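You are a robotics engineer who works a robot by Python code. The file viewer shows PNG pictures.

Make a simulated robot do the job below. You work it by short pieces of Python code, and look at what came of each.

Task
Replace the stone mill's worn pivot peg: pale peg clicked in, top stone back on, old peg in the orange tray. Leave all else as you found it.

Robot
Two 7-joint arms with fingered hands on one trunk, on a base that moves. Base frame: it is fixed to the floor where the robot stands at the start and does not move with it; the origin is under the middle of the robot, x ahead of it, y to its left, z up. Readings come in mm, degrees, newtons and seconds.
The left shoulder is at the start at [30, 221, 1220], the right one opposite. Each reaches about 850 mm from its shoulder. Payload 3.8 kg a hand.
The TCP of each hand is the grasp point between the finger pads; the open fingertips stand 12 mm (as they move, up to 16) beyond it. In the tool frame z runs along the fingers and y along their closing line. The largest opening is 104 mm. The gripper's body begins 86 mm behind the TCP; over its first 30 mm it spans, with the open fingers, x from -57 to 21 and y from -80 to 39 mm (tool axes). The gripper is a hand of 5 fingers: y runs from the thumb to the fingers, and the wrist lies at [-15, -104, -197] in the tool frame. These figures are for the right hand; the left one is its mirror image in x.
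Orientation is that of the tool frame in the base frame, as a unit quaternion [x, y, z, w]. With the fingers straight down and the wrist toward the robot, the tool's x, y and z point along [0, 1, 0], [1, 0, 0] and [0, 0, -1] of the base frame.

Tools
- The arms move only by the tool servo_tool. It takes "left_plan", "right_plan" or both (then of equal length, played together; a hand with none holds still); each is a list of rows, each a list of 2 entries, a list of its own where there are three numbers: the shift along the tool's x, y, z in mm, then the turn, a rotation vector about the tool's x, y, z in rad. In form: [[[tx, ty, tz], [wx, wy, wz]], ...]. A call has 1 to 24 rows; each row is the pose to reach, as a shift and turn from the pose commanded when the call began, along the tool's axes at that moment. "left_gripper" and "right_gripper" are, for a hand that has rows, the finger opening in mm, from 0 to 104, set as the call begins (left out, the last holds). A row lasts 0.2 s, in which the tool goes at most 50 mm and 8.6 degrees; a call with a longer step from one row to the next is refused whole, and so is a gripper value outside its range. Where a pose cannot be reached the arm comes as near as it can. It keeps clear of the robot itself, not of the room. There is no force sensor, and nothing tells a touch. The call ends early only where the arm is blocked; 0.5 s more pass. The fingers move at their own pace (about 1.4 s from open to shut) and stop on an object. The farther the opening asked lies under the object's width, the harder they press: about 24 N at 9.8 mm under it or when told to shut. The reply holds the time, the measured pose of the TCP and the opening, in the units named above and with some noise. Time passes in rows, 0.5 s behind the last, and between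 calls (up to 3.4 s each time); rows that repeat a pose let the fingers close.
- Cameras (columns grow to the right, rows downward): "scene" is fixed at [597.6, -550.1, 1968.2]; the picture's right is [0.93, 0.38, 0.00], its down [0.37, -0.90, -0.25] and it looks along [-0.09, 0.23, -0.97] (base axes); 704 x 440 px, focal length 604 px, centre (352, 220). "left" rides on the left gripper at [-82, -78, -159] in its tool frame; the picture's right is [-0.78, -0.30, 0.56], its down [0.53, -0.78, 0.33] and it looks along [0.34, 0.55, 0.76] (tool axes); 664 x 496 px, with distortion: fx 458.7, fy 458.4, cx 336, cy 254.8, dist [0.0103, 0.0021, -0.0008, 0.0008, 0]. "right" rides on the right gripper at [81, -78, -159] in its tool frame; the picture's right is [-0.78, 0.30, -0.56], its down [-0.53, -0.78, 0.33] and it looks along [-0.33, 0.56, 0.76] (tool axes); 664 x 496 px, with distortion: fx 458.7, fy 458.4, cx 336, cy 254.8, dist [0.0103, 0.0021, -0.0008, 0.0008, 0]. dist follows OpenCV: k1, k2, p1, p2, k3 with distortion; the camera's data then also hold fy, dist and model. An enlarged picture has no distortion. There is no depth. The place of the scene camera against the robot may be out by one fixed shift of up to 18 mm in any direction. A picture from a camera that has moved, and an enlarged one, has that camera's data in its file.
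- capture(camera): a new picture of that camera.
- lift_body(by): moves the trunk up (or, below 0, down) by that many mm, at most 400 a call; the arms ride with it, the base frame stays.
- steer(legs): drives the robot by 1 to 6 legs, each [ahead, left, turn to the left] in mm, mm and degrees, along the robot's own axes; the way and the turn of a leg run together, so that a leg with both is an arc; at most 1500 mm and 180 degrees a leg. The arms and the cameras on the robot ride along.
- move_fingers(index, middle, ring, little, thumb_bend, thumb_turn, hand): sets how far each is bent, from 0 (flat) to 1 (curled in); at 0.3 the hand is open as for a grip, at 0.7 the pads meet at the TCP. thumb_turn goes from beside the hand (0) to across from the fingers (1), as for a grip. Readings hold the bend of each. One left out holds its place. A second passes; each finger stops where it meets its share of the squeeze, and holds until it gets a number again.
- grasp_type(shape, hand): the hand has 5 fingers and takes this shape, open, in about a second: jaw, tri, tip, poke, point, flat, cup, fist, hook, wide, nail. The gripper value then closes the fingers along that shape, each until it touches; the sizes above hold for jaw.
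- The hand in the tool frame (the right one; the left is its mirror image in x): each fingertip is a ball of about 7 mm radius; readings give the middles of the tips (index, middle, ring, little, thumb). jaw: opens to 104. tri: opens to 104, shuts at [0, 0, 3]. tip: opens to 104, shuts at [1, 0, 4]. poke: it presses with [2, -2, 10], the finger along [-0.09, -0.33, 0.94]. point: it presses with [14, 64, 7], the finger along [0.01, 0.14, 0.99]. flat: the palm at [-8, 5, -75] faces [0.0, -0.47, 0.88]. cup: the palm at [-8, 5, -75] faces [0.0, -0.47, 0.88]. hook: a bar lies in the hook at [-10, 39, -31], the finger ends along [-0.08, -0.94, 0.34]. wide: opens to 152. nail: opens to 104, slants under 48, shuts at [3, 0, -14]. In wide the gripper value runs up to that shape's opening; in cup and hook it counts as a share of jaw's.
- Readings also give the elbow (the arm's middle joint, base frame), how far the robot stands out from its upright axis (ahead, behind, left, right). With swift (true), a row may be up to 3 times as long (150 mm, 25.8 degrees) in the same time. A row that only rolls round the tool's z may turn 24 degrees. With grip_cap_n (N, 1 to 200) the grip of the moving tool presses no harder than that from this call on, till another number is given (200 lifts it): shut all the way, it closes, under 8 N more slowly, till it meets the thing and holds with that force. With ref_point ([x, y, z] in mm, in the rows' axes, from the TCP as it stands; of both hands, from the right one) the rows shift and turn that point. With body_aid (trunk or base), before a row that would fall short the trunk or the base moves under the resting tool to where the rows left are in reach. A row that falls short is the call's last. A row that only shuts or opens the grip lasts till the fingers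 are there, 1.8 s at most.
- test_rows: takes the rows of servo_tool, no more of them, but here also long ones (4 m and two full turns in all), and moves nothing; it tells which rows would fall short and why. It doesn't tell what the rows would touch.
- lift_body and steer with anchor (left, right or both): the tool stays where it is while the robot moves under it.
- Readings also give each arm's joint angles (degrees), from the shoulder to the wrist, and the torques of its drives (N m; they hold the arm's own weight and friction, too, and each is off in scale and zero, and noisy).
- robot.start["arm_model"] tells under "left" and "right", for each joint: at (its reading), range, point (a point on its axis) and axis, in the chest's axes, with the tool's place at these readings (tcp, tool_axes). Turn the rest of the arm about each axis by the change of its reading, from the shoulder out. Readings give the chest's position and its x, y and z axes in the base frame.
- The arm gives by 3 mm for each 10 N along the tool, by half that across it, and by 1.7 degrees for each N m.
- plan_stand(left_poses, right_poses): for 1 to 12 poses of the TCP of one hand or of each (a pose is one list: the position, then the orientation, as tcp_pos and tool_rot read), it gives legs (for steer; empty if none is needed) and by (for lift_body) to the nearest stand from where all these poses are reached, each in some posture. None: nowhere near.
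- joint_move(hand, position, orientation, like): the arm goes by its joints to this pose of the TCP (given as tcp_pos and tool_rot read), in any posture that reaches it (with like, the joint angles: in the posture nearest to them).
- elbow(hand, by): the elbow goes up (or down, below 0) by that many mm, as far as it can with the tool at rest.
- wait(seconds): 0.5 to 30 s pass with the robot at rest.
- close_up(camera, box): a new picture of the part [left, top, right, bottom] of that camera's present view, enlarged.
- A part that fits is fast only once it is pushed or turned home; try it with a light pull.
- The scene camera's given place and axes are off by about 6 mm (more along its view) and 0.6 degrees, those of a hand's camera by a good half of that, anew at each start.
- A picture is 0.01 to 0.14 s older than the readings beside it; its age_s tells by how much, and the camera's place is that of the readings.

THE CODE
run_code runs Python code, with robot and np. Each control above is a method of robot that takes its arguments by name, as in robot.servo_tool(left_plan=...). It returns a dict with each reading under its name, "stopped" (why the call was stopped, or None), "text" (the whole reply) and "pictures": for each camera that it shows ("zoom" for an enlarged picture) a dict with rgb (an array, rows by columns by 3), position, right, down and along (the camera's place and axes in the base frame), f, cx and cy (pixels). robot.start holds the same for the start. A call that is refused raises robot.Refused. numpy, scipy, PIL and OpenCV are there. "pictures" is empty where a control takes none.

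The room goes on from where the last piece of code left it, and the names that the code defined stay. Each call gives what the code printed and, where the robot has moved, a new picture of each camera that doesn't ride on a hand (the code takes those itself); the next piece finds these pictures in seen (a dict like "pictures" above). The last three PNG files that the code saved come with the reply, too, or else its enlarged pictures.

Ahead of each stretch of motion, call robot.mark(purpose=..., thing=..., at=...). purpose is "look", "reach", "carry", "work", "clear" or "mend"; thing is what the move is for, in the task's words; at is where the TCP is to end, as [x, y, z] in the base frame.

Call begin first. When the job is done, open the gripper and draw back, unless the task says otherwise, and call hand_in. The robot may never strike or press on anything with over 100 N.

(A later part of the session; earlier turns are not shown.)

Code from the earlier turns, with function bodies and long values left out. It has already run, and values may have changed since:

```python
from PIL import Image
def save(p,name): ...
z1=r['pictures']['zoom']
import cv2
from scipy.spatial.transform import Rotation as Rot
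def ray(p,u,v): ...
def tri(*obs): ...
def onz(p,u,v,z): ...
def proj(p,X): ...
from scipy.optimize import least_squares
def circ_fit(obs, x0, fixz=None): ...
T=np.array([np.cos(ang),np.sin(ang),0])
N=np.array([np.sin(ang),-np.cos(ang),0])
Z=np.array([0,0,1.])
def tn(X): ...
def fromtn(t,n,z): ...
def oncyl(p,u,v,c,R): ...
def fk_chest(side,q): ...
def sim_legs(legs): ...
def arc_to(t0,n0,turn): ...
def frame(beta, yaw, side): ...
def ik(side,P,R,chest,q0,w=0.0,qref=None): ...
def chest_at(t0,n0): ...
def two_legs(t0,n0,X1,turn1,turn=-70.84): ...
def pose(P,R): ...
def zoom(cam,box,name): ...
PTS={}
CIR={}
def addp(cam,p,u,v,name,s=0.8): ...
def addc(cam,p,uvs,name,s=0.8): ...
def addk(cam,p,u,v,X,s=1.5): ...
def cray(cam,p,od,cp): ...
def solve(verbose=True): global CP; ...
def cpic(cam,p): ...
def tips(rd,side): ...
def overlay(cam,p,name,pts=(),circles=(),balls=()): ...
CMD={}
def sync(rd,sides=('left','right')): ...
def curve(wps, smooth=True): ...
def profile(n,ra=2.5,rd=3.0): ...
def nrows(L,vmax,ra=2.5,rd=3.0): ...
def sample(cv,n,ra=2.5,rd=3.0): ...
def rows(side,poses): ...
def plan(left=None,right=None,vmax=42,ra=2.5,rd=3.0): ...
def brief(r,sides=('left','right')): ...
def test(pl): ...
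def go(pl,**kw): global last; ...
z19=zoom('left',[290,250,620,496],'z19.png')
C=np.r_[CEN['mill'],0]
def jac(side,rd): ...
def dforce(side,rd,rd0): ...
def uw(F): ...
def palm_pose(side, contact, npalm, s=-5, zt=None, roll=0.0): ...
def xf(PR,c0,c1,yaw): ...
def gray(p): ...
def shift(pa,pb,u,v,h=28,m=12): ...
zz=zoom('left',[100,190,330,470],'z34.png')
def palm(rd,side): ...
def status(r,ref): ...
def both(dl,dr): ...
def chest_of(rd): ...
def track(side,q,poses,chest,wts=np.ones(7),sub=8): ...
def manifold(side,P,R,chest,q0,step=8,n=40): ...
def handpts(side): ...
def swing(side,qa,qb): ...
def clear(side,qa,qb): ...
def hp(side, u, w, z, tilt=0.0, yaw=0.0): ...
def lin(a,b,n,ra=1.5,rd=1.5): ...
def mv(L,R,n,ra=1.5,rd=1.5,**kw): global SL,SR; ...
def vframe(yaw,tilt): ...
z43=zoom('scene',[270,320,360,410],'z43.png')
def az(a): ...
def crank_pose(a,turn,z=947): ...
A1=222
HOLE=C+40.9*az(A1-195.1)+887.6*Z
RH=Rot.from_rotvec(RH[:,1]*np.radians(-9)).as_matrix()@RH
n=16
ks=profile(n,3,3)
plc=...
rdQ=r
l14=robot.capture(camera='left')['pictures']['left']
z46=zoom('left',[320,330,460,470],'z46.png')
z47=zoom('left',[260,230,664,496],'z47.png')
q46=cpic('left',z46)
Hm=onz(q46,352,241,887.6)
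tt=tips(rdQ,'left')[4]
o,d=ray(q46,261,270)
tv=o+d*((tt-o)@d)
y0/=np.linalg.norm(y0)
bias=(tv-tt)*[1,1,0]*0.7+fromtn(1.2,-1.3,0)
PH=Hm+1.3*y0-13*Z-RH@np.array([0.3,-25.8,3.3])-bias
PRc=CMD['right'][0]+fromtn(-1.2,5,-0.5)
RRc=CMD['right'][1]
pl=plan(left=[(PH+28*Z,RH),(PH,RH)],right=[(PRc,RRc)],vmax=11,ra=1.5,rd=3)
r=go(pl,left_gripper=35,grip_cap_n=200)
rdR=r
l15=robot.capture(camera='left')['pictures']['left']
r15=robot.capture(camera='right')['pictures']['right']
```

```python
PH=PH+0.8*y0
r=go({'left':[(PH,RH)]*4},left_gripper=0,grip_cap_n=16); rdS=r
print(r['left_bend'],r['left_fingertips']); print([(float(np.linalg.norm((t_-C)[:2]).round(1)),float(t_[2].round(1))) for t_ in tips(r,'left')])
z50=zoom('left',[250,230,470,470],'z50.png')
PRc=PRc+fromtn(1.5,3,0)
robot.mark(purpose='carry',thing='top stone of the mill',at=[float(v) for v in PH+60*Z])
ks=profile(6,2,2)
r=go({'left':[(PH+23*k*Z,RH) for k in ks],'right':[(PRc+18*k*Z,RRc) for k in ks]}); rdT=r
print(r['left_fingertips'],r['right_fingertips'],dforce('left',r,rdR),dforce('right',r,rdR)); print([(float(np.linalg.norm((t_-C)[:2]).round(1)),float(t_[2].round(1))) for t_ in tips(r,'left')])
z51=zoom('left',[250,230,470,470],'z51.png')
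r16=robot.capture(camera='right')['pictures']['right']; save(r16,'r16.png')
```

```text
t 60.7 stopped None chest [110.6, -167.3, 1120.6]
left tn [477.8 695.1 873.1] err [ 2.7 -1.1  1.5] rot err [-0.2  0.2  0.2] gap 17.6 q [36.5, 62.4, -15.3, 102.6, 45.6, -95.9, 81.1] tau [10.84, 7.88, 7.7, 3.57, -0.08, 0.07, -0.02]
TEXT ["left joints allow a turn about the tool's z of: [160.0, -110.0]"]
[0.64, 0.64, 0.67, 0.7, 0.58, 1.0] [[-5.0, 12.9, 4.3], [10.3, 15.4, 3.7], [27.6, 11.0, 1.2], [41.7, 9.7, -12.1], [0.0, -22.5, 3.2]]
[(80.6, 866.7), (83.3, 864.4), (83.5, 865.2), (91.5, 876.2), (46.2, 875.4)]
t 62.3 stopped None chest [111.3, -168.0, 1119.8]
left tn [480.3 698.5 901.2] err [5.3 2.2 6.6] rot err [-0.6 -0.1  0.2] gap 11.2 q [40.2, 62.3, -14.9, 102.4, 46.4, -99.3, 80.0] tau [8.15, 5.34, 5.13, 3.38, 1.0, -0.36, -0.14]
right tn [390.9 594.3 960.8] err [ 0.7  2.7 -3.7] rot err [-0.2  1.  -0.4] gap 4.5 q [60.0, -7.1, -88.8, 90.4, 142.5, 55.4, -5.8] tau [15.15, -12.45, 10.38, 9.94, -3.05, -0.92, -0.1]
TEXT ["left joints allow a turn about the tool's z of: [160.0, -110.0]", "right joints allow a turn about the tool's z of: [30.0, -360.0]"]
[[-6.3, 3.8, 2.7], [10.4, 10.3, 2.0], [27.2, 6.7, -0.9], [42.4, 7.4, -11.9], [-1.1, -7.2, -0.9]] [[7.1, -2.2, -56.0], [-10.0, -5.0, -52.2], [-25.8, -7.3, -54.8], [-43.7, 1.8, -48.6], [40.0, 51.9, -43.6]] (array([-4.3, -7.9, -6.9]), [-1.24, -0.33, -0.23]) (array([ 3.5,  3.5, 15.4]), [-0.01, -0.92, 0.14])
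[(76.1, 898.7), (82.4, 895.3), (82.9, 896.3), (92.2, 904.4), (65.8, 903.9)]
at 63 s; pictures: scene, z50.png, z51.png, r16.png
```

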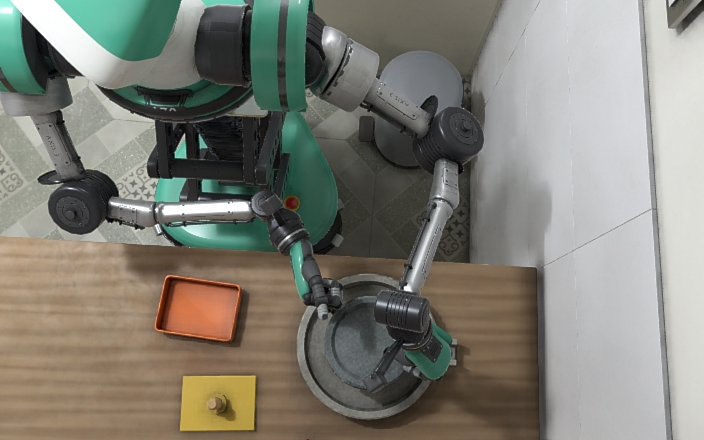

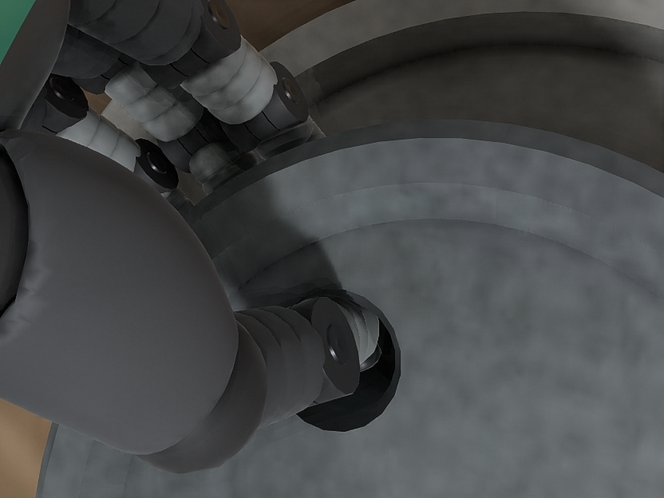

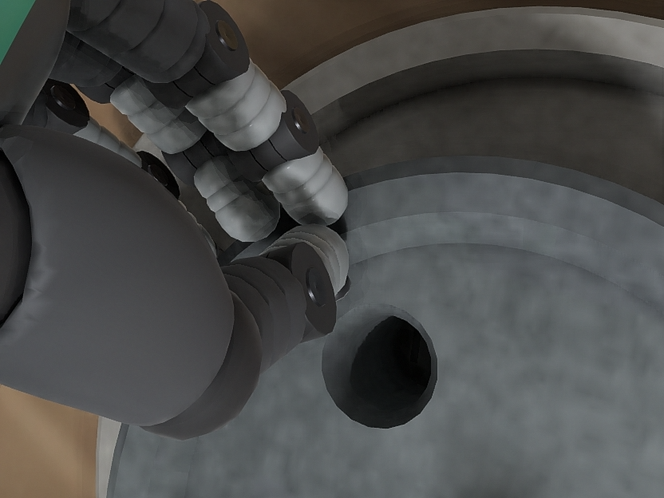

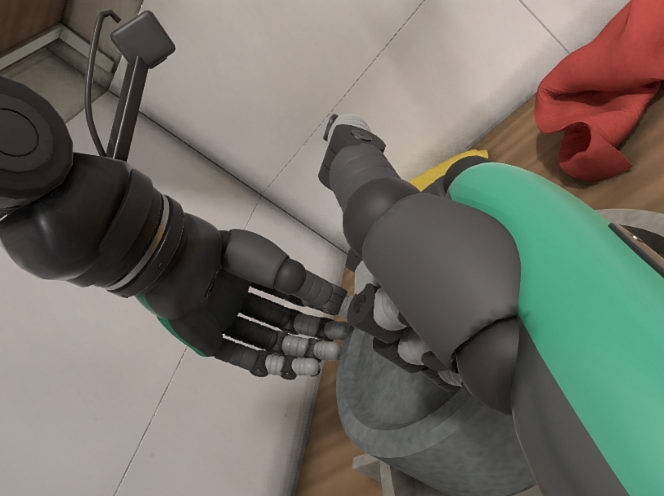

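```python
yawL=90-(A1-195.1)
def lframe(tilt,side_tilt=-7):
    R=vframe(yawL,tilt); return Rot.from_rotvec(R[:,1]*np.radians(side_tilt)).as_matrix()@R
RH=lframe(5); PH=Hm+2.2*y0-12.5*Z-RH@np.array([0.3,-25.0,2.8])-bias*0.7
robot.mark(purpose='mend',thing='grip on the top stone',at=[float(v) for v in PH])
n=6; ks=profile(n,2,2)
r=go({'left':sample(curve([CMD['left'],(PH+36*Z,RH)]),n,1,2),'right':[(PRc+18*(1-k)*Z,RRc) for k in ks]},left_gripper=35,grip_cap_n=200); rdU=r
print(r['left_fingertips'],r['right_fingertips'],dforce('right',r,rdR),dforce('right',rdT,r))
z52=zoom('left',[320,330,460,470],'z52.png')
overlay('left',z52,'o1.png',circles=[(Hm[:2],887.6,12.2)],balls=tips(r,'left')[4:])
z53=zoom('left',[260,230,664,496],'z53.png')
overlay('left',z53,'o2.png',circles=[(C[:2],CIR[k][1],CIR[k][2]) for k in ('topo','floor','basin')],balls=tips(r,'left'))
z54=zoom('scene',[300,270,380,330],'z54.png')
```

```text
t 65.3 stopped None chest [109.5, -167.7, 1119.6]
left tn [477.5 696.5 914.6] err [2.7 0.6 2.9] rot err [0.2 0.4 0. ] gap 35.9 q [42.4, 62.8, -19.0, 107.2, 39.0, -101.9, 81.8] tau [11.44, 6.65, 8.47, 2.5, -0.74, 0.24, -0.07]
right tn [390.8 591.7 958. ] err [ 0.6  0.1 11.5] rot err [ 0.5 -0.7 -1.3] gap 4.2 q [60.5, -7.0, -88.8, 90.3, 144.1, 54.6, -8.2] tau [3.45, -2.88, -1.62, 2.47, 1.82, -0.32, -0.05]
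TEXT ["left joints allow a turn about the tool's z of: [170.0, -110.0]", "right joints allow a turn about the tool's z of: [30.0, -360.0]"]
[[-6.2, 24.3, 4.1], [11.2, 24.5, 3.8], [27.6, 25.0, 0.1], [43.3, 27.3, -11.8], [0.7, -26.6, 2.9]] [[9.3, -1.2, -64.4], [-10.2, -8.0, -58.8], [-26.1, -7.5, -56.3], [-44.3, 1.5, -48.0], [40.0, 51.9, -43.6]] (array([ -0.9,  -1.9, -14.7]), [0.27, 0.3, -0.06]) (array([ 4.4,  5.7, 30.2]), [-0.25, -1.25, 0.27])
at 65 s; pictures: scene, z53.png, o2.png, z54.png
```

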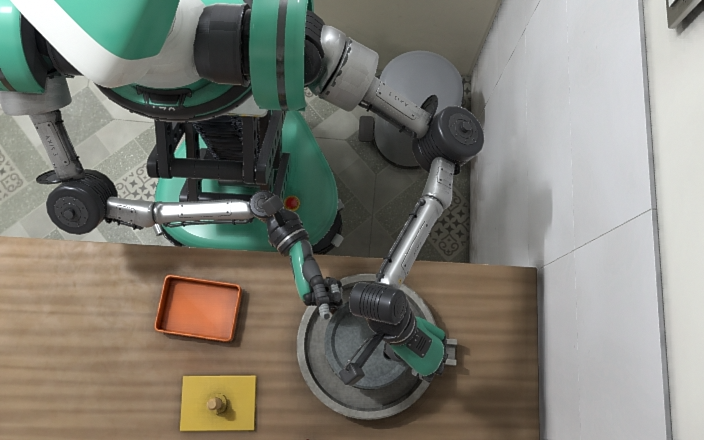

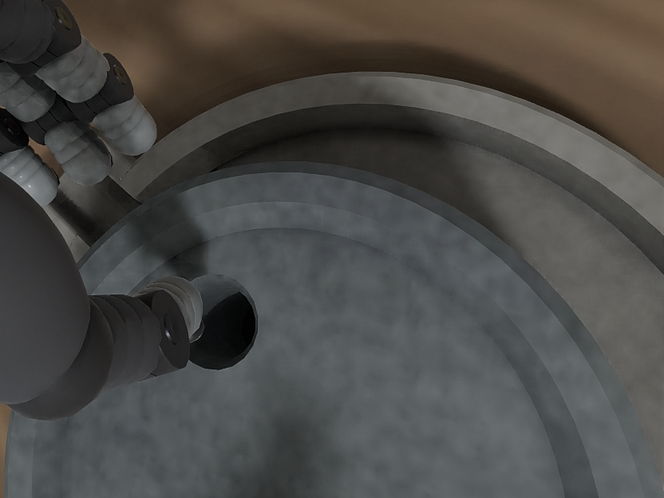

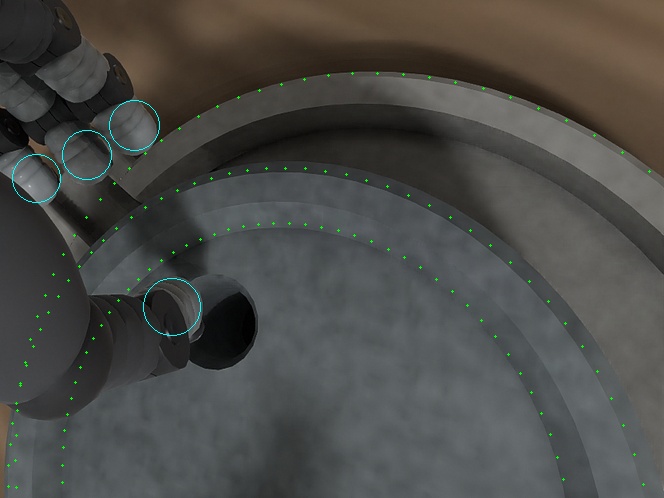

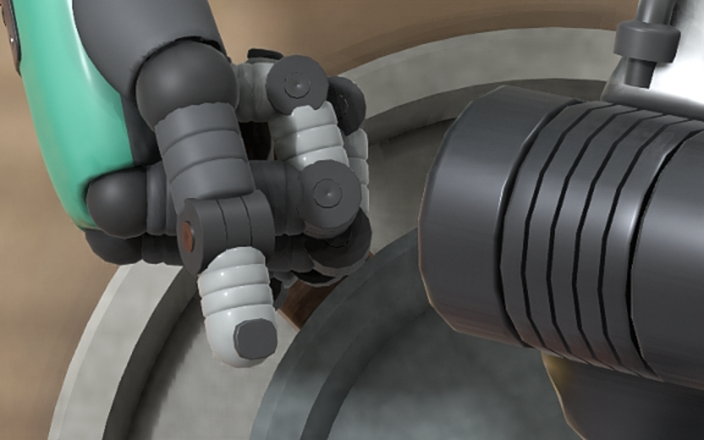

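```python
r17=robot.capture(camera='right')['pictures']['right']; save(r17,'r17.png')
z55=zoom('right',[400,400,560,496],'z55.png')
im=Image.fromarray(z19['rgb']).crop((0,150,200,420)).resize((600,810),Image.LANCZOS); im=im.point(lambda v:min(255,int(v*1.8))); im.save('c1.png')
im=Image.fromarray(z34['rgb'] if 'z34' in dir() else zz['rgb']).crop((380,150,664,496)).resize((568,692),Image.LANCZOS); im=im.point(lambda v:min(255,int(v*1.8))); im.save('c2.png')
```

```text
at 65 s; pictures: z55.png, c1.png, c2.png
```

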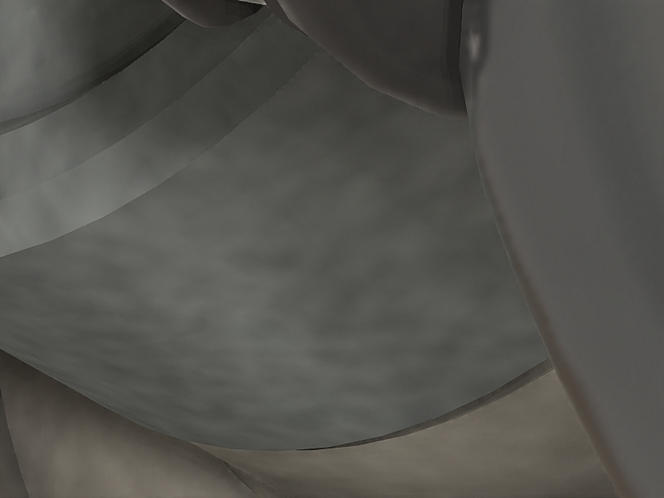

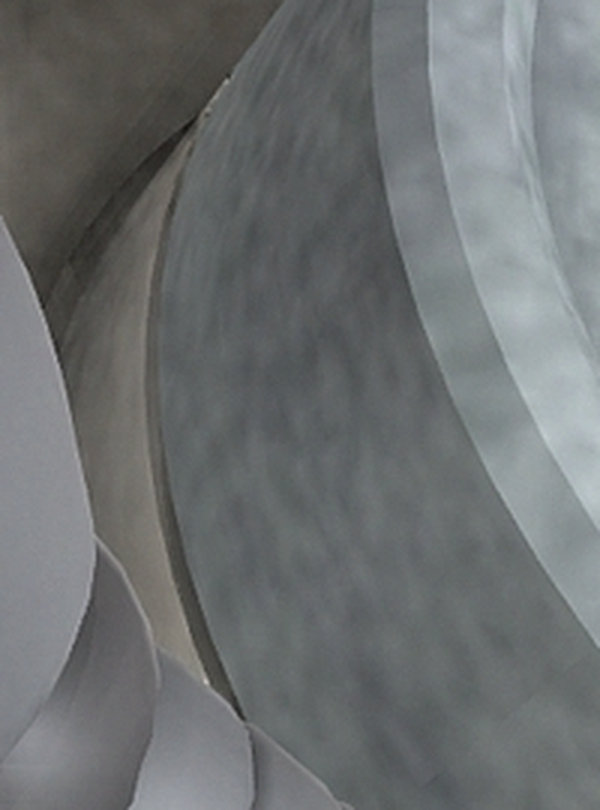

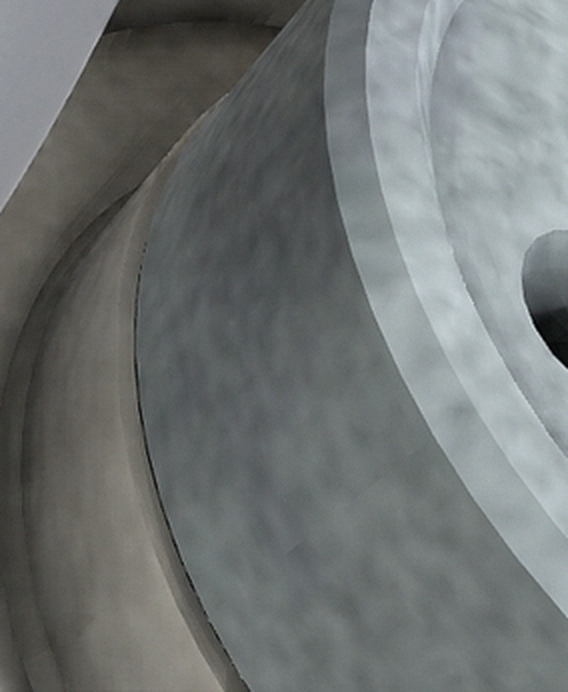

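```python
FS=np.array([0,.882,.471]); FN=np.array([0,-.471,.882]); P0=np.array([0,5,-75.])
def loc(x,s,n): return np.array([x,0,0])+P0+s*FS+n*FN
def r1_pose(a,lean,c=C,rx=97.5,dz=0,dn=0,sarm=52,narm=17):
    # tool point (0,sarm,narm) goes to the middle of the crank arm's underside at radius rx
    x=-az(a); n0=np.cross(Z,x); l=np.radians(lean)
    f=-Z*np.cos(l)+n0*np.sin(l); n=n0*np.cos(l)+Z*np.sin(l)
    B=np.c_[x,f,n]; R=B@np.c_[[1,0,0],FS/np.linalg.norm(FS),FN/np.linalg.norm(FN)].T
    return c*[1,1,0]+rx*az(a)+(857+dz)*Z+dn*n0-R@loc(0,sarm,narm),R
for lean in (0,15,-15):
    P,R=r1_pose(245,lean); print(lean,'det',np.linalg.det(R).round(2),'tcp',tn(P),'wrist',tn(P+R@[-15,-104,-197]),'cam',tn(P+R@[81,-78,-159]),'tip',tn(P+R@[7.7,33.1,-16.2]))
ch=chest_of(rdU)
for a in (221,235,250):
  for lean in (0,15):
    P,R=r1_pose(a,lean); sols=[]
    for q0 in ([80,10,-90,60,80,-50,60],[80,10,-90,60,-100,50,-120],[60,0,-60,60,20,-50,120],[80,10,-90,60,140,-50,0]):
        q,e,el=ik('right',P,R,ch,q0)
        if e<1 and not any(np.abs(q-s_).max()<8 for s_ in sols): sols.append(q); print(a,lean,np.round(q),np.round(el))
    if not sols: print(a,lean,'no',round(e))
```

```text
0 det 1.0 tcp [421.  555.6 878.1] wrist [ 301.6  594.8 1062.6] cam [ 361.5  672.8 1021.8] tip [397.2 575.3 856.5]
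15 det 1.0 tcp [414.5 558.7 890.7] wrist [ 255.6  616.2 1036.6] cam [ 324.4  690.1 1002.7] tip [396.7 575.5 862.1]
-15 det 1.0 tcp [424.4 554.1 864. ] wrist [ 352.1  571.2 1074.6] cam [ 401.7  654.  1029.6] tip [396.4 575.6 850.9]
221 0 no 18
221 15 no 12
235 0 no 14
235 15 [ 85. -21. -82.  46. 106. -70. 115.] [ -40.  488. 1048.]
235 15 [ 89. -21. -88.  46. -66.  68. -66.] [ -41.  491. 1061.]
250 0 no 20
250 15 [ 84. -19. -84.  57.  97. -59. 138.] [ -49.  491. 1043.]
250 15 [ 87. -19. -88.  57. -78.  56. -42.] [ -50.  494. 1054.]
at 65 s; pictures: none, as the robot has not moved
```

```python
robot.mark(purpose='mend',thing='grip on the top stone',at=[float(v) for v in r1_pose(221,8)[0]])
n0=RRc@FN
wr=[(PRc+30*Z,RRc),(PRc+95*Z-40*n0,RRc),(fromtn(190,640,1045),RRc)]
RLs=frame(22,-8,'left'); PLs=fromtn(455,650,995)
pl=plan(left=[(CMD['left'][0]+40*Z,vframe(45,0)),(PLs,RLs)],right=wr,vmax=42,ra=3.5,rd=2.5)
pl={'left':[CMD['left']]+pl['left'],'right':[(PRc+11*Z,RRc)]+pl['right']}
test(pl); print([np.round(tn(p[0])).tolist() for p in pl['right']])
r=go(pl,right_gripper=104,left_gripper=60); rdV=r; print(r['right_fingertips'])
z56=zoom('scene',[280,255,480,435],'z56.png')
```

```text
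15 rows: every row is in reach
left fingertips at the last pose, as now bent (base frame): [[642.0, -489.0, 995.0], [657.0, -486.0, 988.0], [674.0, -484.0, 986.0], [693.0, -483.0, 991.0], [638.0, -439.0, 994.0]]
right fingertips at the last pose, as now bent (base frame): [[325.0, -549.0, 1054.0], [331.0, -541.0, 1035.0], [333.0, -541.0, 1019.0], [342.0, -549.0, 1001.0], [351.0, -599.0, 1084.0]]
[[390.0, 592.0, 958.0], [390.0, 592.0, 950.0], [390.0, 592.0, 961.0], [390.0, 592.0, 979.0], [384.0, 593.0, 1003.0], [373.0, 596.0, 1024.0], [355.0, 601.0, 1041.0], [331.0, 607.0, 1043.0], [307.0, 613.0, 1044.0], [282.0, 619.0, 1044.0], [258.0, 624.0, 1045.0], [234.0, 630.0, 1045.0], [209.0, 636.0, 1045.0], [195.0, 639.0, 1045.0], [190.0, 640.0, 1045.0]]
t 68.8 stopped None chest [110.0, -166.9, 1119.9]
left tn [457.4 650.2 996.7] err [2.4 0.2 1.7] rot err [0.4 0.1 0.2] gap 59.0 q [16.3, 69.1, 20.9, 100.7, 92.8, -82.5, 6.3] tau [8.32, 11.37, 8.13, 1.94, 0.22, 0.8, -0.04]
right tn [ 191.6  641.3 1044.7] err [ 1.6  1.3 -0.3] rot err [-0.  -0.1 -0.2] gap 39.9 q [75.6, 32.7, -84.0, 125.9, 163.3, 51.5, -7.6] tau [11.58, -1.24, 7.14, 3.0, -0.91, -0.24, -0.28]
TEXT ["left joints allow a turn about the tool's z of: [80.0, -170.0]", "right joints allow a turn about the tool's z of: [0.0, -360.0]"]
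[[8.6, 33.4, -16.9], [-9.4, 37.3, -10.8], [-27.4, 30.8, -16.1], [-47.3, 21.1, -30.5], [49.7, 48.6, -42.0]]
at 69 s; pictures: scene, z56.png
```

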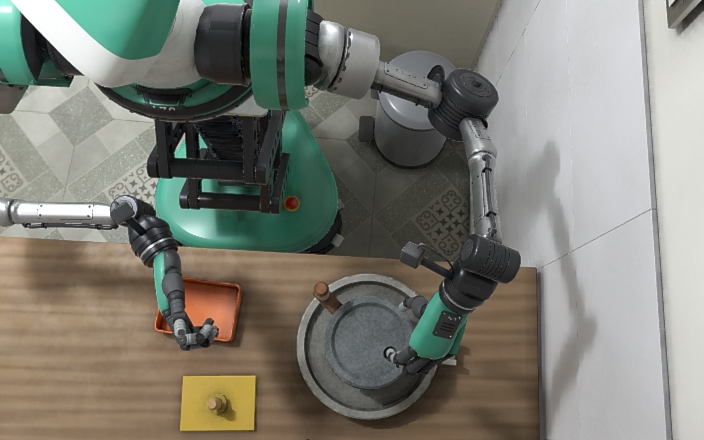

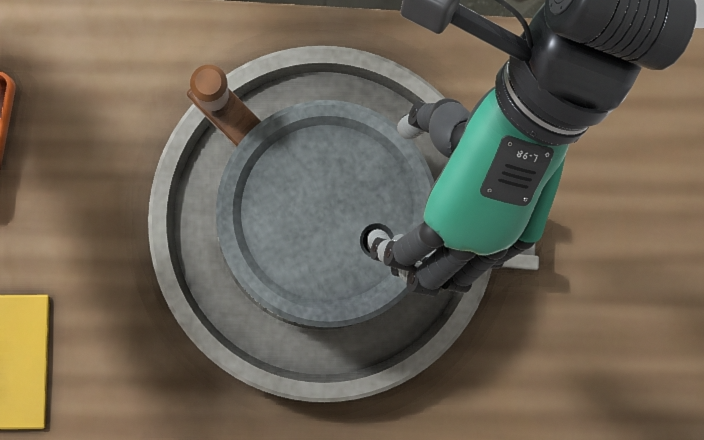

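```python
sync(rdV)
z57=zoom('scene',[300,272,380,322],'z57.png')
def edge_fit(cam,p,c0,z,rr,arcs=None,win=6,sign=0,n=120,ret=False):
    q=cpic(cam,p); g=cv2.GaussianBlur(p['rgb'].astype(np.float32),(0,0),1.0); pts=[]
    for a in np.linspace(0,360,n,endpoint=False):
        if arcs and not any((a-lo)%360<=(hi-lo) for lo,hi in arcs): continue
        X=np.r_[c0[:2],z]+rr*az(a); u0=proj(q,X); d=proj(q,X+az(a))-u0; d/=np.linalg.norm(d)
        ss=np.arange(-win,win+0.01,0.25); uv=(u0+ss[:,None]*d).astype(np.float32)
        if uv.min()<2 or uv[:,0].max()>g.shape[1]-3 or uv[:,1].max()>g.shape[0]-3: continue
        v=cv2.remap(g,uv[None,:,0]-0.5,uv[None,:,1]-0.5,cv2.INTER_LINEAR)[0]; gr=np.gradient(v,axis=0)
        e=np.linalg.norm(gr,axis=1) if sign==0 else sign*gr.sum(1)
        k=np.argmax(e); pts.append(onz(q,*uv[k],z)[:2])
    pts=np.array(pts); s=least_squares(lambda x:np.linalg.norm(pts-x[:2],axis=1)-x[2],np.r_[c0[:2],rr],loss='cauchy',f_scale=0.4)
    return tn(np.r_[s.x[:2],s.x[2]]),round(float(np.median(np.abs(s.fun))),2)
print('start stone floor',edge_fit('scene',z1,C,887.6,62.1,win=4),'basin',edge_fit('scene',z1,C,803,134.7,win=4))
print('now stone floor',edge_fit('scene',z56,C,887.6,62.1,arcs=[(60,310)],win=4),'basin',edge_fit('scene',z56,C,803,134.7,arcs=[(60,300)],win=4))
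print('handle',tn(onz(cpic('scene',z56),208,81,962.6)),'start',tn(onz(cpic('scene',z1),164,270.5,962.6)),'left elbow',tn(np.array(rdV['left_elbow'])))
```

```text
start stone floor (array([415.6, 666.3,  61.9]), 0.23) basin (array([415.2, 666.3, 134.9]), 0.13)
now stone floor (array([415.7, 664.8,  61.8]), 0.17) basin (array([415.2, 666.3, 134.9]), 0.12)
handle [327.8 585.8 962.6] start [307.7 712.9 962.6] left elbow [ 548.3  268.2 1022.8]
at 69 s; pictures: z57.png
```

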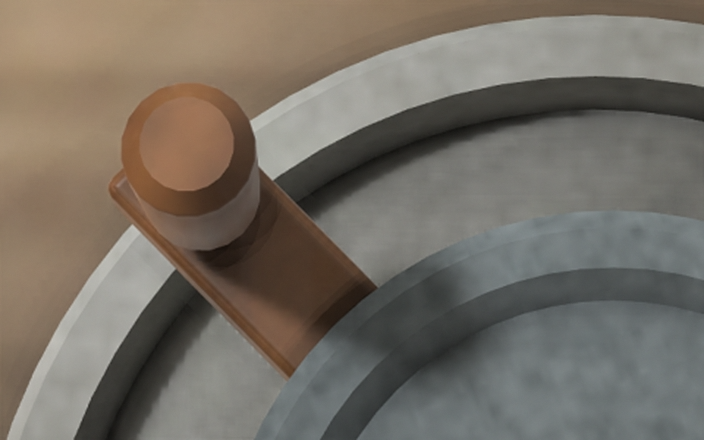

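```python
C2=fromtn(415.7,664.8,0); A2=221.9; LEAN=8; HA=C2+118*az(A2)
B0=np.r_[rdV['robot x, y, heading'][:2],0]; h0=rdV['robot x, y, heading'][2]; B1=B0+78*T+8*N; dh=5.0
hov=r1_pose(A2,LEAN,c=C2,dn=-55,dz=125)
pre=xf(hov,B1,B0,-dh); print('hover',tn(hov[0]),'before steer',tn(pre[0]))
chH=chest_of(rdV); ch1=(B1+Rot.from_euler('z',dh,degrees=True).apply(chH[0]-B0),Rot.from_euler('z',dh,degrees=True).as_matrix()@chH[1])
hp_=np.array([loc(0,0,0),loc(-58,0,-10),loc(22,0,-10),loc(-10,80,0),loc(-10,75,35),loc(-45,55,0),loc(7,50,42),loc(45,53,9),[-15,-104,-197],[81,-78,-159]])
def swing2(qa,qb,pr=False):
    worst=1e9; zmin=1e9; dl=1e9; Pl=np.array(rdV['left_tcp_pos']); Rl=Rot.from_quat(rdV['left_tool_rot']).as_matrix(); LPts=np.array([[0,0,0],[-82,-78,-159],[0,-40,-60],[0,40,-30]])@Rl.T+Pl
    for k in np.linspace(0,1,21):
        q=np.array(qa)*(1-k)+np.array(qb)*k; p,R,_,_=fk_chest('right',q); X=(hp_@R.T+p)@chH[1].T+chH[0]
        for c,rr,zt in ((HA,16,963),(C2,80,894),(C,135,805),(PTS['peg'],15,822)):
            dr=np.maximum(np.linalg.norm((X-c)[:,:2],axis=1)-rr,0); dz=np.maximum(X[:,2]-zt,0); worst=min(worst,np.hypot(dr,dz).min()-10)
        zmin=min(zmin,X[:,2].min()); dl=min(dl,np.linalg.norm(X[:,None]-LPts[None],axis=2).min())
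        if pr and round(k*20)%4==0: print(round(k,1),tn(chH[1]@p+chH[0]))
    return round(worst),round(zmin),round(dl)
cands=[]
for q0 in ([84,0,-84,60,100,-65,120],[87,0,-88,60,-70,65,-50]):
    for q,el in manifold('right',*pre,chH,q0,n=6):
        path=[hov,r1_pose(A2,LEAN,c=C2,dn=-55,dz=50),r1_pose(A2,LEAN,c=C2,dn=-55,dz=-15),r1_pose(A2,LEAN,c=C2,dz=-15),r1_pose(A2,LEAN,c=C2,dz=65)]
        QQ=track('right',q,path,ch1); cands.append(q)
        print(np.round(q),np.round(el),swing2(rdV['right_joint angles'],q),'entry',np.round(QQ[3]),'lift',np.round(QQ[4]))
```

```text
hover [ 338.5  604.8 1010. ] before steer [ 222.6  613.4 1010. ]
[ 128.    0. -121.   67.  162.  -72.   92.] [-147.  499. 1236.] (0, 926, 140) entry [ 116.   -7. -126.   70.  159.  -56.   91.] lift [ 125.   -4. -122.   72.  161.  -62.   95.]
[ 123.    3. -112.   67.  152.  -74.   97.] [-159.  508. 1214.] (8, 936, 139) entry [ 111.   -3. -118.   70.  147.  -58.   97.] lift [ 119.   -1. -114.   72.  150.  -64.  100.]
[ 117.    5. -103.   67.  142.  -77.  102.] [-167.  517. 1189.] (16, 944, 141) entry [ 105.   -1. -110.   70.  136.  -62.  102.] lift [ 113.    1. -106.   72.  139.  -68.  106.]
[110.   6. -94.  67. 132. -81. 106.] [-171.  522. 1163.] (24, 948, 144) entry [  99.    1. -102.   70.  125.  -66.  106.] lift [106.   2. -97.  72. 128. -72. 110.]
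[104.   6. -84.  67. 122. -86. 110.] [-170.  526. 1135.] (31, 951, 149) entry [ 92.   2. -93.  70. 114. -72. 109.] lift [ 99.   2. -88.  72. 118. -77. 114.]
[ 98.   4. -75.  67. 113. -91. 112.] [-165.  527. 1108.] (37, 952, 151) entry [ 85.   2. -83.  70. 104. -77. 111.] lift [ 92.   2. -79.  72. 108. -83. 116.]
[ 92.   2. -65.  67. 103. -96. 114.] [-155.  524. 1081.] (42, 952, 154) entry [ 79.   0. -74.  70.  95. -83. 112.] lift [ 85.  -0. -70.  72.  99. -89. 118.]
[  86.   -1.  -56.   67.   94. -102.  115.] [-141.  519. 1056.] (48, 952, 149) entry [ 72.  -2. -65.  70.  85. -90. 112.] lift [ 79.  -3. -61.  72.  89. -96. 118.]
[  81.   -5.  -47.   67.   84. -108.  115.] [-123.  512. 1035.] (54, 952, 139) entry [ 66.  -5. -57.  70.  75. -96. 111.] lift [  73.   -7.  -52.   72.   79. -102.  117.]
[  76.  -10.  -39.   67.   74. -114.  114.] [-102.  502. 1018.] (60, 952, 130) entry [  61.  -10.  -49.   70.   66. -101.  109.] lift [  67.  -12.  -44.   72.   69. -108.  116.]
[ 131.   -1. -125.   67.  -13.   72.  -91.] [-140.  493. 1245.] (50, 952, 181) entry [ 118.   -8. -129.   70.  -16.   55.  -92.] lift [ 127.   -6. -125.   72.  -13.   61.  -88.]
[ 125.    2. -116.   67.  -23.   73.  -85.] [-154.  504. 1225.] (58, 952, 194) entry [ 113.   -5. -122.   70.  -28.   57.  -86.] lift [ 122.   -3. -118.   72.  -25.   63.  -82.]
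[ 120.    4. -107.   67.  -33.   76.  -80.] [-164.  513. 1201.] (66, 952, 209) entry [ 108.   -2. -114.   70.  -39.   60.  -80.] lift [ 116.   -0. -110.   72.  -36.   66.  -77.]
[113.   5. -98.  67. -44.  79. -76.] [-170.  520. 1175.] (71, 952, 222) entry [ 102.    0. -106.   70.  -50.   64.  -76.] lift [ 109.    2. -101.   72.  -47.   70.  -72.]
[107.   6. -89.  67. -53.  84. -72.] [-171.  525. 1148.] (74, 952, 226) entry [ 95.   2. -97.  70. -61.  69. -72.] lift [102.   2. -92.  72. -57.  75. -68.]
[101.   5. -79.  67. -63.  88. -69.] [-168.  527. 1121.] (77, 952, 228) entry [ 89.   2. -88.  70. -71.  75. -69.] lift [ 95.   2. -83.  72. -67.  80. -65.]
[ 94.   3. -70.  67. -72.  94. -67.] [-161.  526. 1093.] (79, 952, 229) entry [ 82.   1. -79.  70. -81.  81. -68.] lift [ 88.   1. -74.  72. -77.  86. -63.]
[ 88.   1. -60.  67. -82. 100. -65.] [-149.  522. 1067.] (81, 952, 229) entry [ 75.  -1. -70.  70. -90.  87. -67.] lift [ 82.  -2. -65.  72. -86.  93. -62.]
[ 83.  -3. -51.  67. -91. 106. -65.] [-132.  516. 1044.] (82, 952, 228) entry [  69.   -4.  -61.   70. -100.   93.  -68.] lift [ 75.  -5. -56.  72. -96.  99. -62.]
[  78.   -8.  -43.   67. -101.  111.  -66.] [-113.  507. 1025.] (84, 952, 226) entry [  63.   -8.  -52.   70. -110.   99.  -70.] lift [  70.  -10.  -48.   72. -106.  105.  -63.]
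at 69 s; pictures: none, as the robot has not moved
```

```python
robot.mark(purpose='reach',thing='crank arm of the top stone',at=[float(v) for v in r1_pose(A2,LEAN,c=C2)[0]])
r=robot.joint_move(hand='right',position=[float(v) for v in pre[0]],orientation=[float(v) for v in Rot.from_matrix(pre[1]).as_quat()],like=[107,6,-89,67,-53,84,-72]); CMD['right']=pre; brief(r)
r=robot.move_fingers(thumb_bend=0.35,thumb_turn=0.96,hand='right')
a=np.radians(h0+dh/2); d=B1-B0; leg=[float(d[0]*np.cos(a)+d[1]*np.sin(a)),float(-d[0]*np.sin(a)+d[1]*np.cos(a)),dh]; print(leg)
r=robot.steer(legs=[leg]); last=r; rdW=r; sync(r); brief(r); print(r['robot x, y, heading'],tn(np.r_[r['robot x, y, heading'][:2],0]),tn(np.array(r['left_elbow'])))
for tp in np.array(r['right_fingertips']): print('x,s,n',np.round([tp[0],(tp-P0)@FS,(tp-P0)@FN]))
z58=zoom('scene',[250,250,450,400],'z58.png')
l18=robot.capture(camera='left')['pictures']['left']; save(l18,'l18.png')
r18=robot.capture(camera='right')['pictures']['right']; save(r18,'r18.png')
```

```text
t 74.0 stopped None chest [109.9, -167.9, 1119.5]
left tn [457.8 650.  996.4] err [ 0.4 -0.2 -0.3] rot err [ 0.1 -0.1 -0.1] gap 59.0 q [16.3, 69.2, 21.4, 100.8, 92.9, -82.8, 6.6] tau [9.02, 10.56, 8.25, 1.84, 0.33, 0.71, -0.03]
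right tn [ 222.2  613.7 1009.6] err [-0.4  0.3 -0.4] rot err [0.2 0.3 0.1] gap 39.9 q [107.5, 5.9, -88.8, 67.7, -53.0, 83.4, -71.4] tau [16.96, 0.91, 7.28, -0.08, 0.49, -0.26, -0.1]
[11.313453512691275, 77.58869614587022, 5.0]
t 77.0 stopped None chest [186.6, -150.0, 1119.0]
left tn [574.8 620.7 996.8] err [0. 0. 0.] rot err [0. 0. 0.] gap 59.0 q [16.3, 69.2, 21.4, 100.8, 92.9, -82.8, 6.5] tau [8.56, 11.39, 8.33, 2.04, 0.25, 0.69, -0.01]
right tn [ 338.4  604.7 1010. ] err [0. 0. 0.] rot err [0. 0. 0.] gap 80.1 q [107.5, 6.0, -88.8, 67.7, -53.0, 83.4, -71.4] tau [16.4, 0.69, 7.11, -0.1, 0.51, -0.35, -0.09]
[179.1, -127.5, -65.8] [127.6 179.    0. ] [ 630.5  235.2 1020.4]
x,s,n [ 9. 52. 38.]
x,s,n [-9. 59. 41.]
x,s,n [-27.  50.  40.]
x,s,n [-47.  35.  31.]
x,s,n [ 42. -20.  90.]
at 77 s; pictures: scene, z58.png, l18.png, r18.png
```

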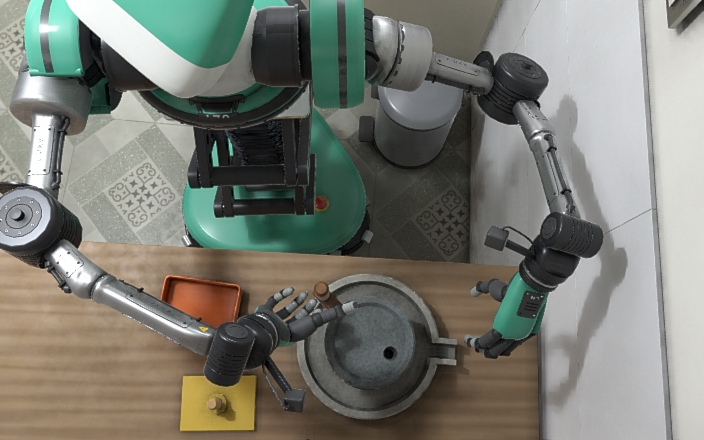

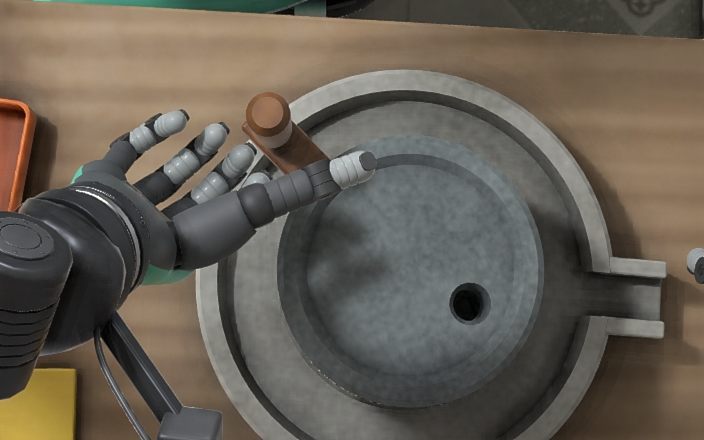

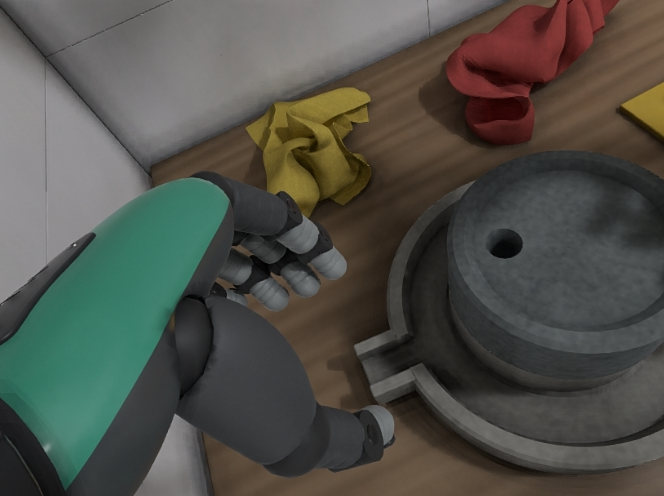

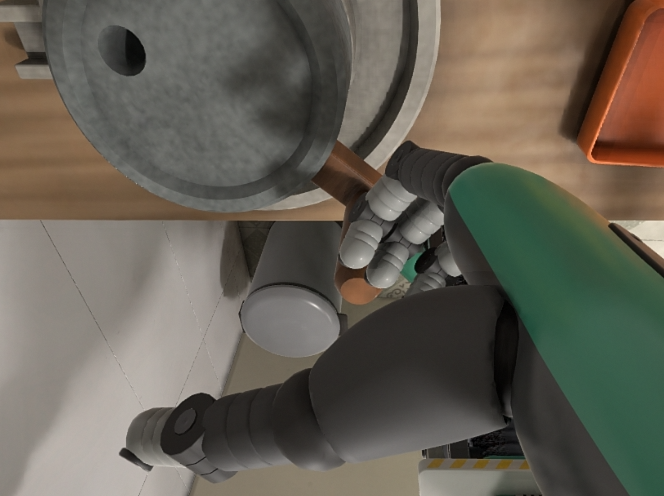

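```python
RX=100
def R1(**k): return r1_pose(A2,LEAN,c=C2,rx=RX,**k)
pl=plan(right=[R1(dn=-55,dz=30),R1(dn=-46,dz=-15)],vmax=30,ra=2,rd=3); test(pl)
r=go(pl); rdX=r
def xsn(r):
    return [np.round([tp[0],(tp-P0)@FS,(tp-P0)@FN]).tolist() for tp in np.array(r['right_fingertips'])]
def crankco(X,c=None,a=None):
    c=C2 if c is None else c; a=A2 if a is None else a; d=X-c; return np.round([d@az(a),d@az(a+90),X[2]],1)
print(xsn(r),r['right_bend']); print([crankco(t_).tolist() for t_ in tips(r,'right')])
z59=zoom('right',[230,110,500,370],'z59.png')
cor=[C2+rr*az(A2)+v*az(A2+90)+z*Z for rr in (82,133.4) for v in (-12,12) for z in (857,875.6)]
overlay('right',z59,'z59.png',pts=cor,balls=tips(r,'right'))
z60=zoom('scene',[270,260,390,370],'z60.png')
r19=robot.capture(camera='right')['pictures']['right']; save(r19,'r19.png')
```

```text
8 rows: every row is in reach
right fingertips at the last pose, as now bent (base frame): [[516.0, -480.0, 845.0], [501.0, -468.0, 839.0], [483.0, -465.0, 847.0], [462.0, -466.0, 861.0], [563.0, -454.0, 923.0]]
t 79.1 stopped None chest [186.9, -148.3, 1119.4]
right tn [343.4 595.9 870.3] err [ 0.8 -0.5  0.3] rot err [ 0.2  0.  -0. ] gap 74.6 q [94.8, 5.5, -95.1, 68.6, -60.9, 72.6, -76.4] tau [16.1, -1.11, 6.93, 0.45, 0.51, -0.18, -0.08]
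TEXT ["right joints allow a turn about the tool's z of: [40.0, -90.0]"]
[[9.0, 52.0, 38.0], [-9.0, 59.0, 41.0], [-27.0, 50.0, 40.0], [-47.0, 35.0, 31.0], [6.0, -15.0, 97.0]] [0.59, 0.53, 0.58, 0.68, 0.36, 0.95]
[[91.2, -24.2, 844.6], [109.2, -19.8, 838.9], [127.2, -22.6, 846.8], [147.0, -33.0, 860.6], [93.9, 24.5, 920.1]]
at 79 s; pictures: scene, z59.png, z60.png, r19.png
```

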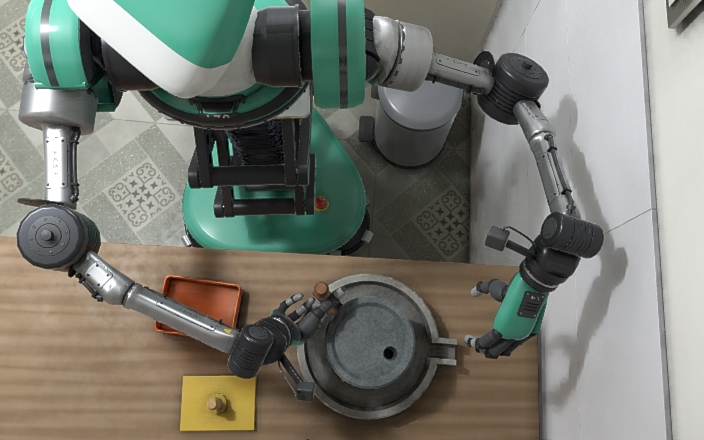

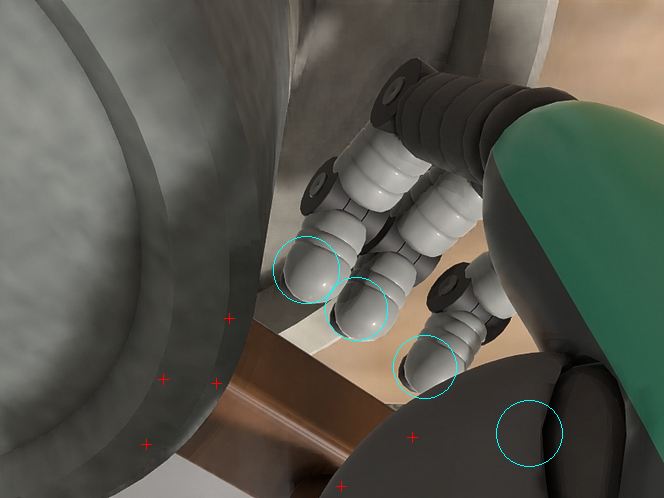

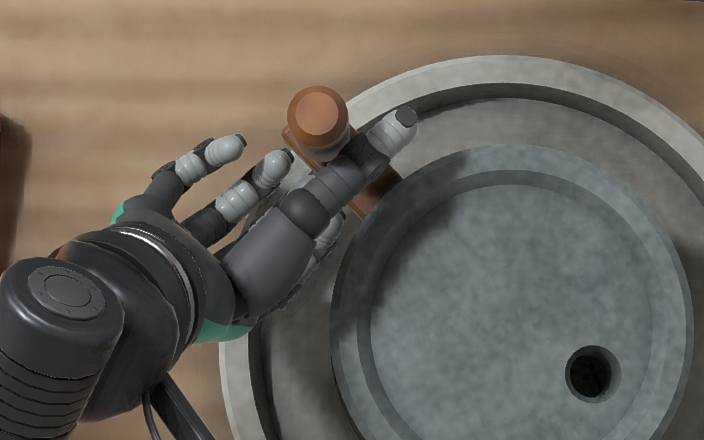

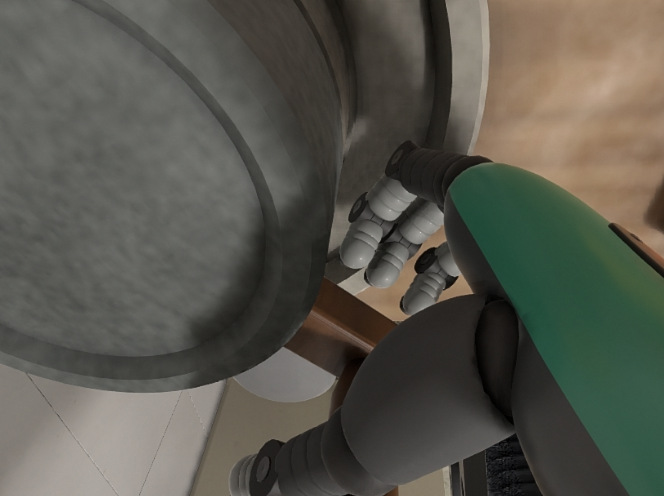

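```python
seq=[R1(dn=-42,dz=-17),R1(dn=-33,dz=-17.5),R1(dn=-22,dz=-17.5),R1(dn=-11,dz=-17.5),R1(dn=-3,dz=-16.5),R1(dn=0,dz=-13),R1(dn=0,dz=-8),R1(dn=0,dz=-5)]
r=go({'right':seq}); rdY=r
print(xsn(r),dforce('right',r,rdX)); print([crankco(t_).tolist() for t_ in tips(r,'right')])
z61=zoom('right',[230,110,500,370],'z61.png')
z62=zoom('scene',[270,260,390,370],'z62.png')
r20=robot.capture(camera='right')['pictures']['right']; save(r20,'r20.png')
```

```text
t 81.0 stopped None chest [188.5, -150.1, 1118.8]
right tn [374.1 561.1 880.9] err [ 0.7 -1.1  0.9] rot err [0.2 0.1 0.1] gap 74.8 q [96.6, 2.3, -96.5, 71.8, -60.2, 69.2, -70.9] tau [15.85, -1.09, 8.41, 0.85, 0.91, -0.41, -0.16]
TEXT ["right joints allow a turn about the tool's z of: [40.0, -90.0]"]
[[8.0, 53.0, 37.0], [-9.0, 59.0, 41.0], [-27.0, 50.0, 40.0], [-47.0, 35.0, 31.0], [6.0, -15.0, 97.0]] (array([-1.2, -1.4,  1.7]), [-0.06, 0.46, -0.24])
[[91.8, 21.2, 854.4], [109.7, 26.5, 849.5], [127.7, 23.8, 857.4], [147.5, 13.4, 871.3], [94.3, 70.9, 930.6]]
at 81 s; pictures: scene, z61.png, z62.png, r20.png
```

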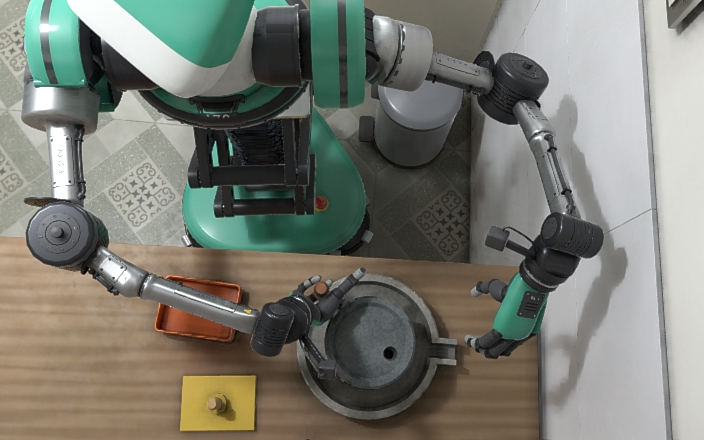

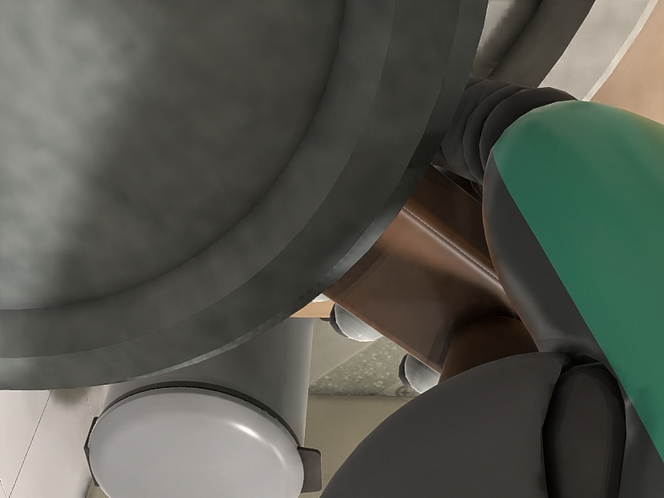

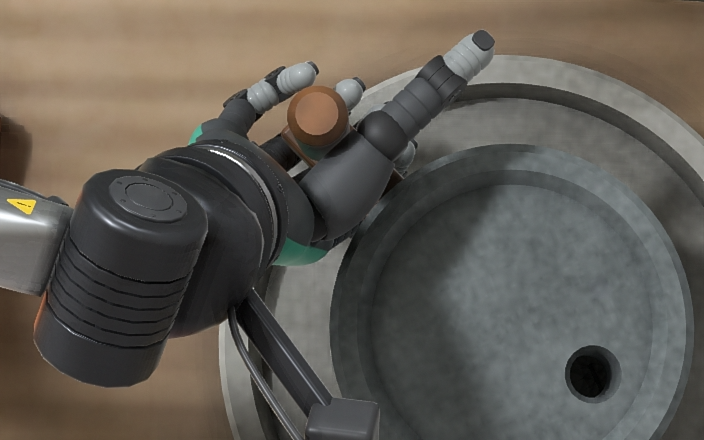

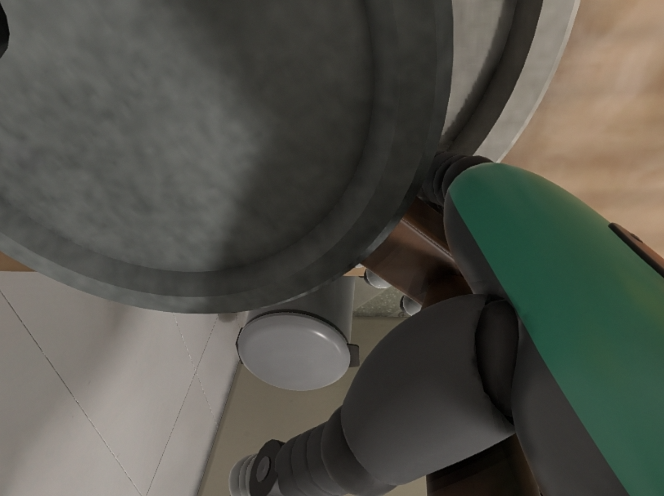

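```python
def RP(dz,pitch,dr=0,dv=0,roll=0,zc=880):
    P,R=R1(); c=C2+RX*az(A2)+zc*Z; ax=np.cross(Z,az(A2))
    Q=Rot.from_rotvec(ax*np.radians(pitch)).as_matrix()@Rot.from_rotvec(az(A2)*np.radians(roll)).as_matrix()
    return c+Q@(P-c)+dz*Z+dr*az(A2)+dv*az(A2+90),Q@R
print('top moves outward:',(Rot.from_rotvec(np.cross(Z,az(A2))*0.1).apply(Z))@az(A2))
def rstat(r,ref):
    R=Rot.from_quat(r['right_tool_rot']).as_matrix(); P=np.array(r['right_tcp_pos']); R0=R1()[1]
    rv=np.degrees(Rot.from_matrix(R@R0.T).as_rotvec()); f,m=dforce('right',r,ref); F=fromtn(*f); M=fromtn(*m)
    print('hook r,v,z',crankco(P+R@loc(0,52,17)),'pitch,roll,yaw',np.round([rv@np.cross(Z,az(A2)),rv@az(A2),rv[2]],1),'F r,v,z',np.round([F@az(A2),F@az(A2+90),F[2]],1),'M pitch',round(M@np.cross(Z,az(A2)),2),xsn(r))
S_=[-5,0,0,0,0]
def mvr(t,n,ra=1.5,rd=1.5,**kw):
    global S_
    r=go({'right':[RP(*a) for a in lin(S_,t,n,ra,rd)]},**kw); S_=list(t); rstat(r,rdX); return r
robot.mark(purpose='carry',thing='top stone of the mill',at=[float(v) for v in R1(dz=60)[0]])
l20=zoom('left',[400,130,664,430],'l20.png')
rdZ=mvr([17,7,0,0,0],6)
z63=zoom('left',[400,130,664,430],'z63.png')
z64=zoom('scene',[270,260,440,420],'z64.png')
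r21=robot.capture(camera='right')['pictures']['right']; save(r21,'r21.png')
```

```text
top moves outward: 0.09983341664682814
t 82.7 stopped None chest [191.9, -151.9, 1118.7]
right tn [374.3 563.4 892.9] err [ 1.4  1.6 -9.1] rot err [ 1.7 -1.5  3.2] gap 78.2 q [96.8, 5.1, -95.0, 75.8, -60.8, 66.7, -71.8] tau [24.98, -3.08, 19.38, 4.33, 3.36, -1.32, -1.27]
TEXT ["right joints allow a turn about the tool's z of: [60.0, -90.0]"]
hook r,v,z [ 96.4   0.6 863.5] pitch,roll,yaw [ 3.4 -1.7  0.4] F r,v,z [10.8  1.6 28.1] M pitch 1.67 [[7.0, 58.0, 36.0], [-10.0, 59.0, 42.0], [-29.0, 54.0, 39.0], [-47.0, 35.0, 31.0], [9.0, -12.0, 96.0]]
at 83 s; pictures: scene, z63.png, z64.png, r21.png
```

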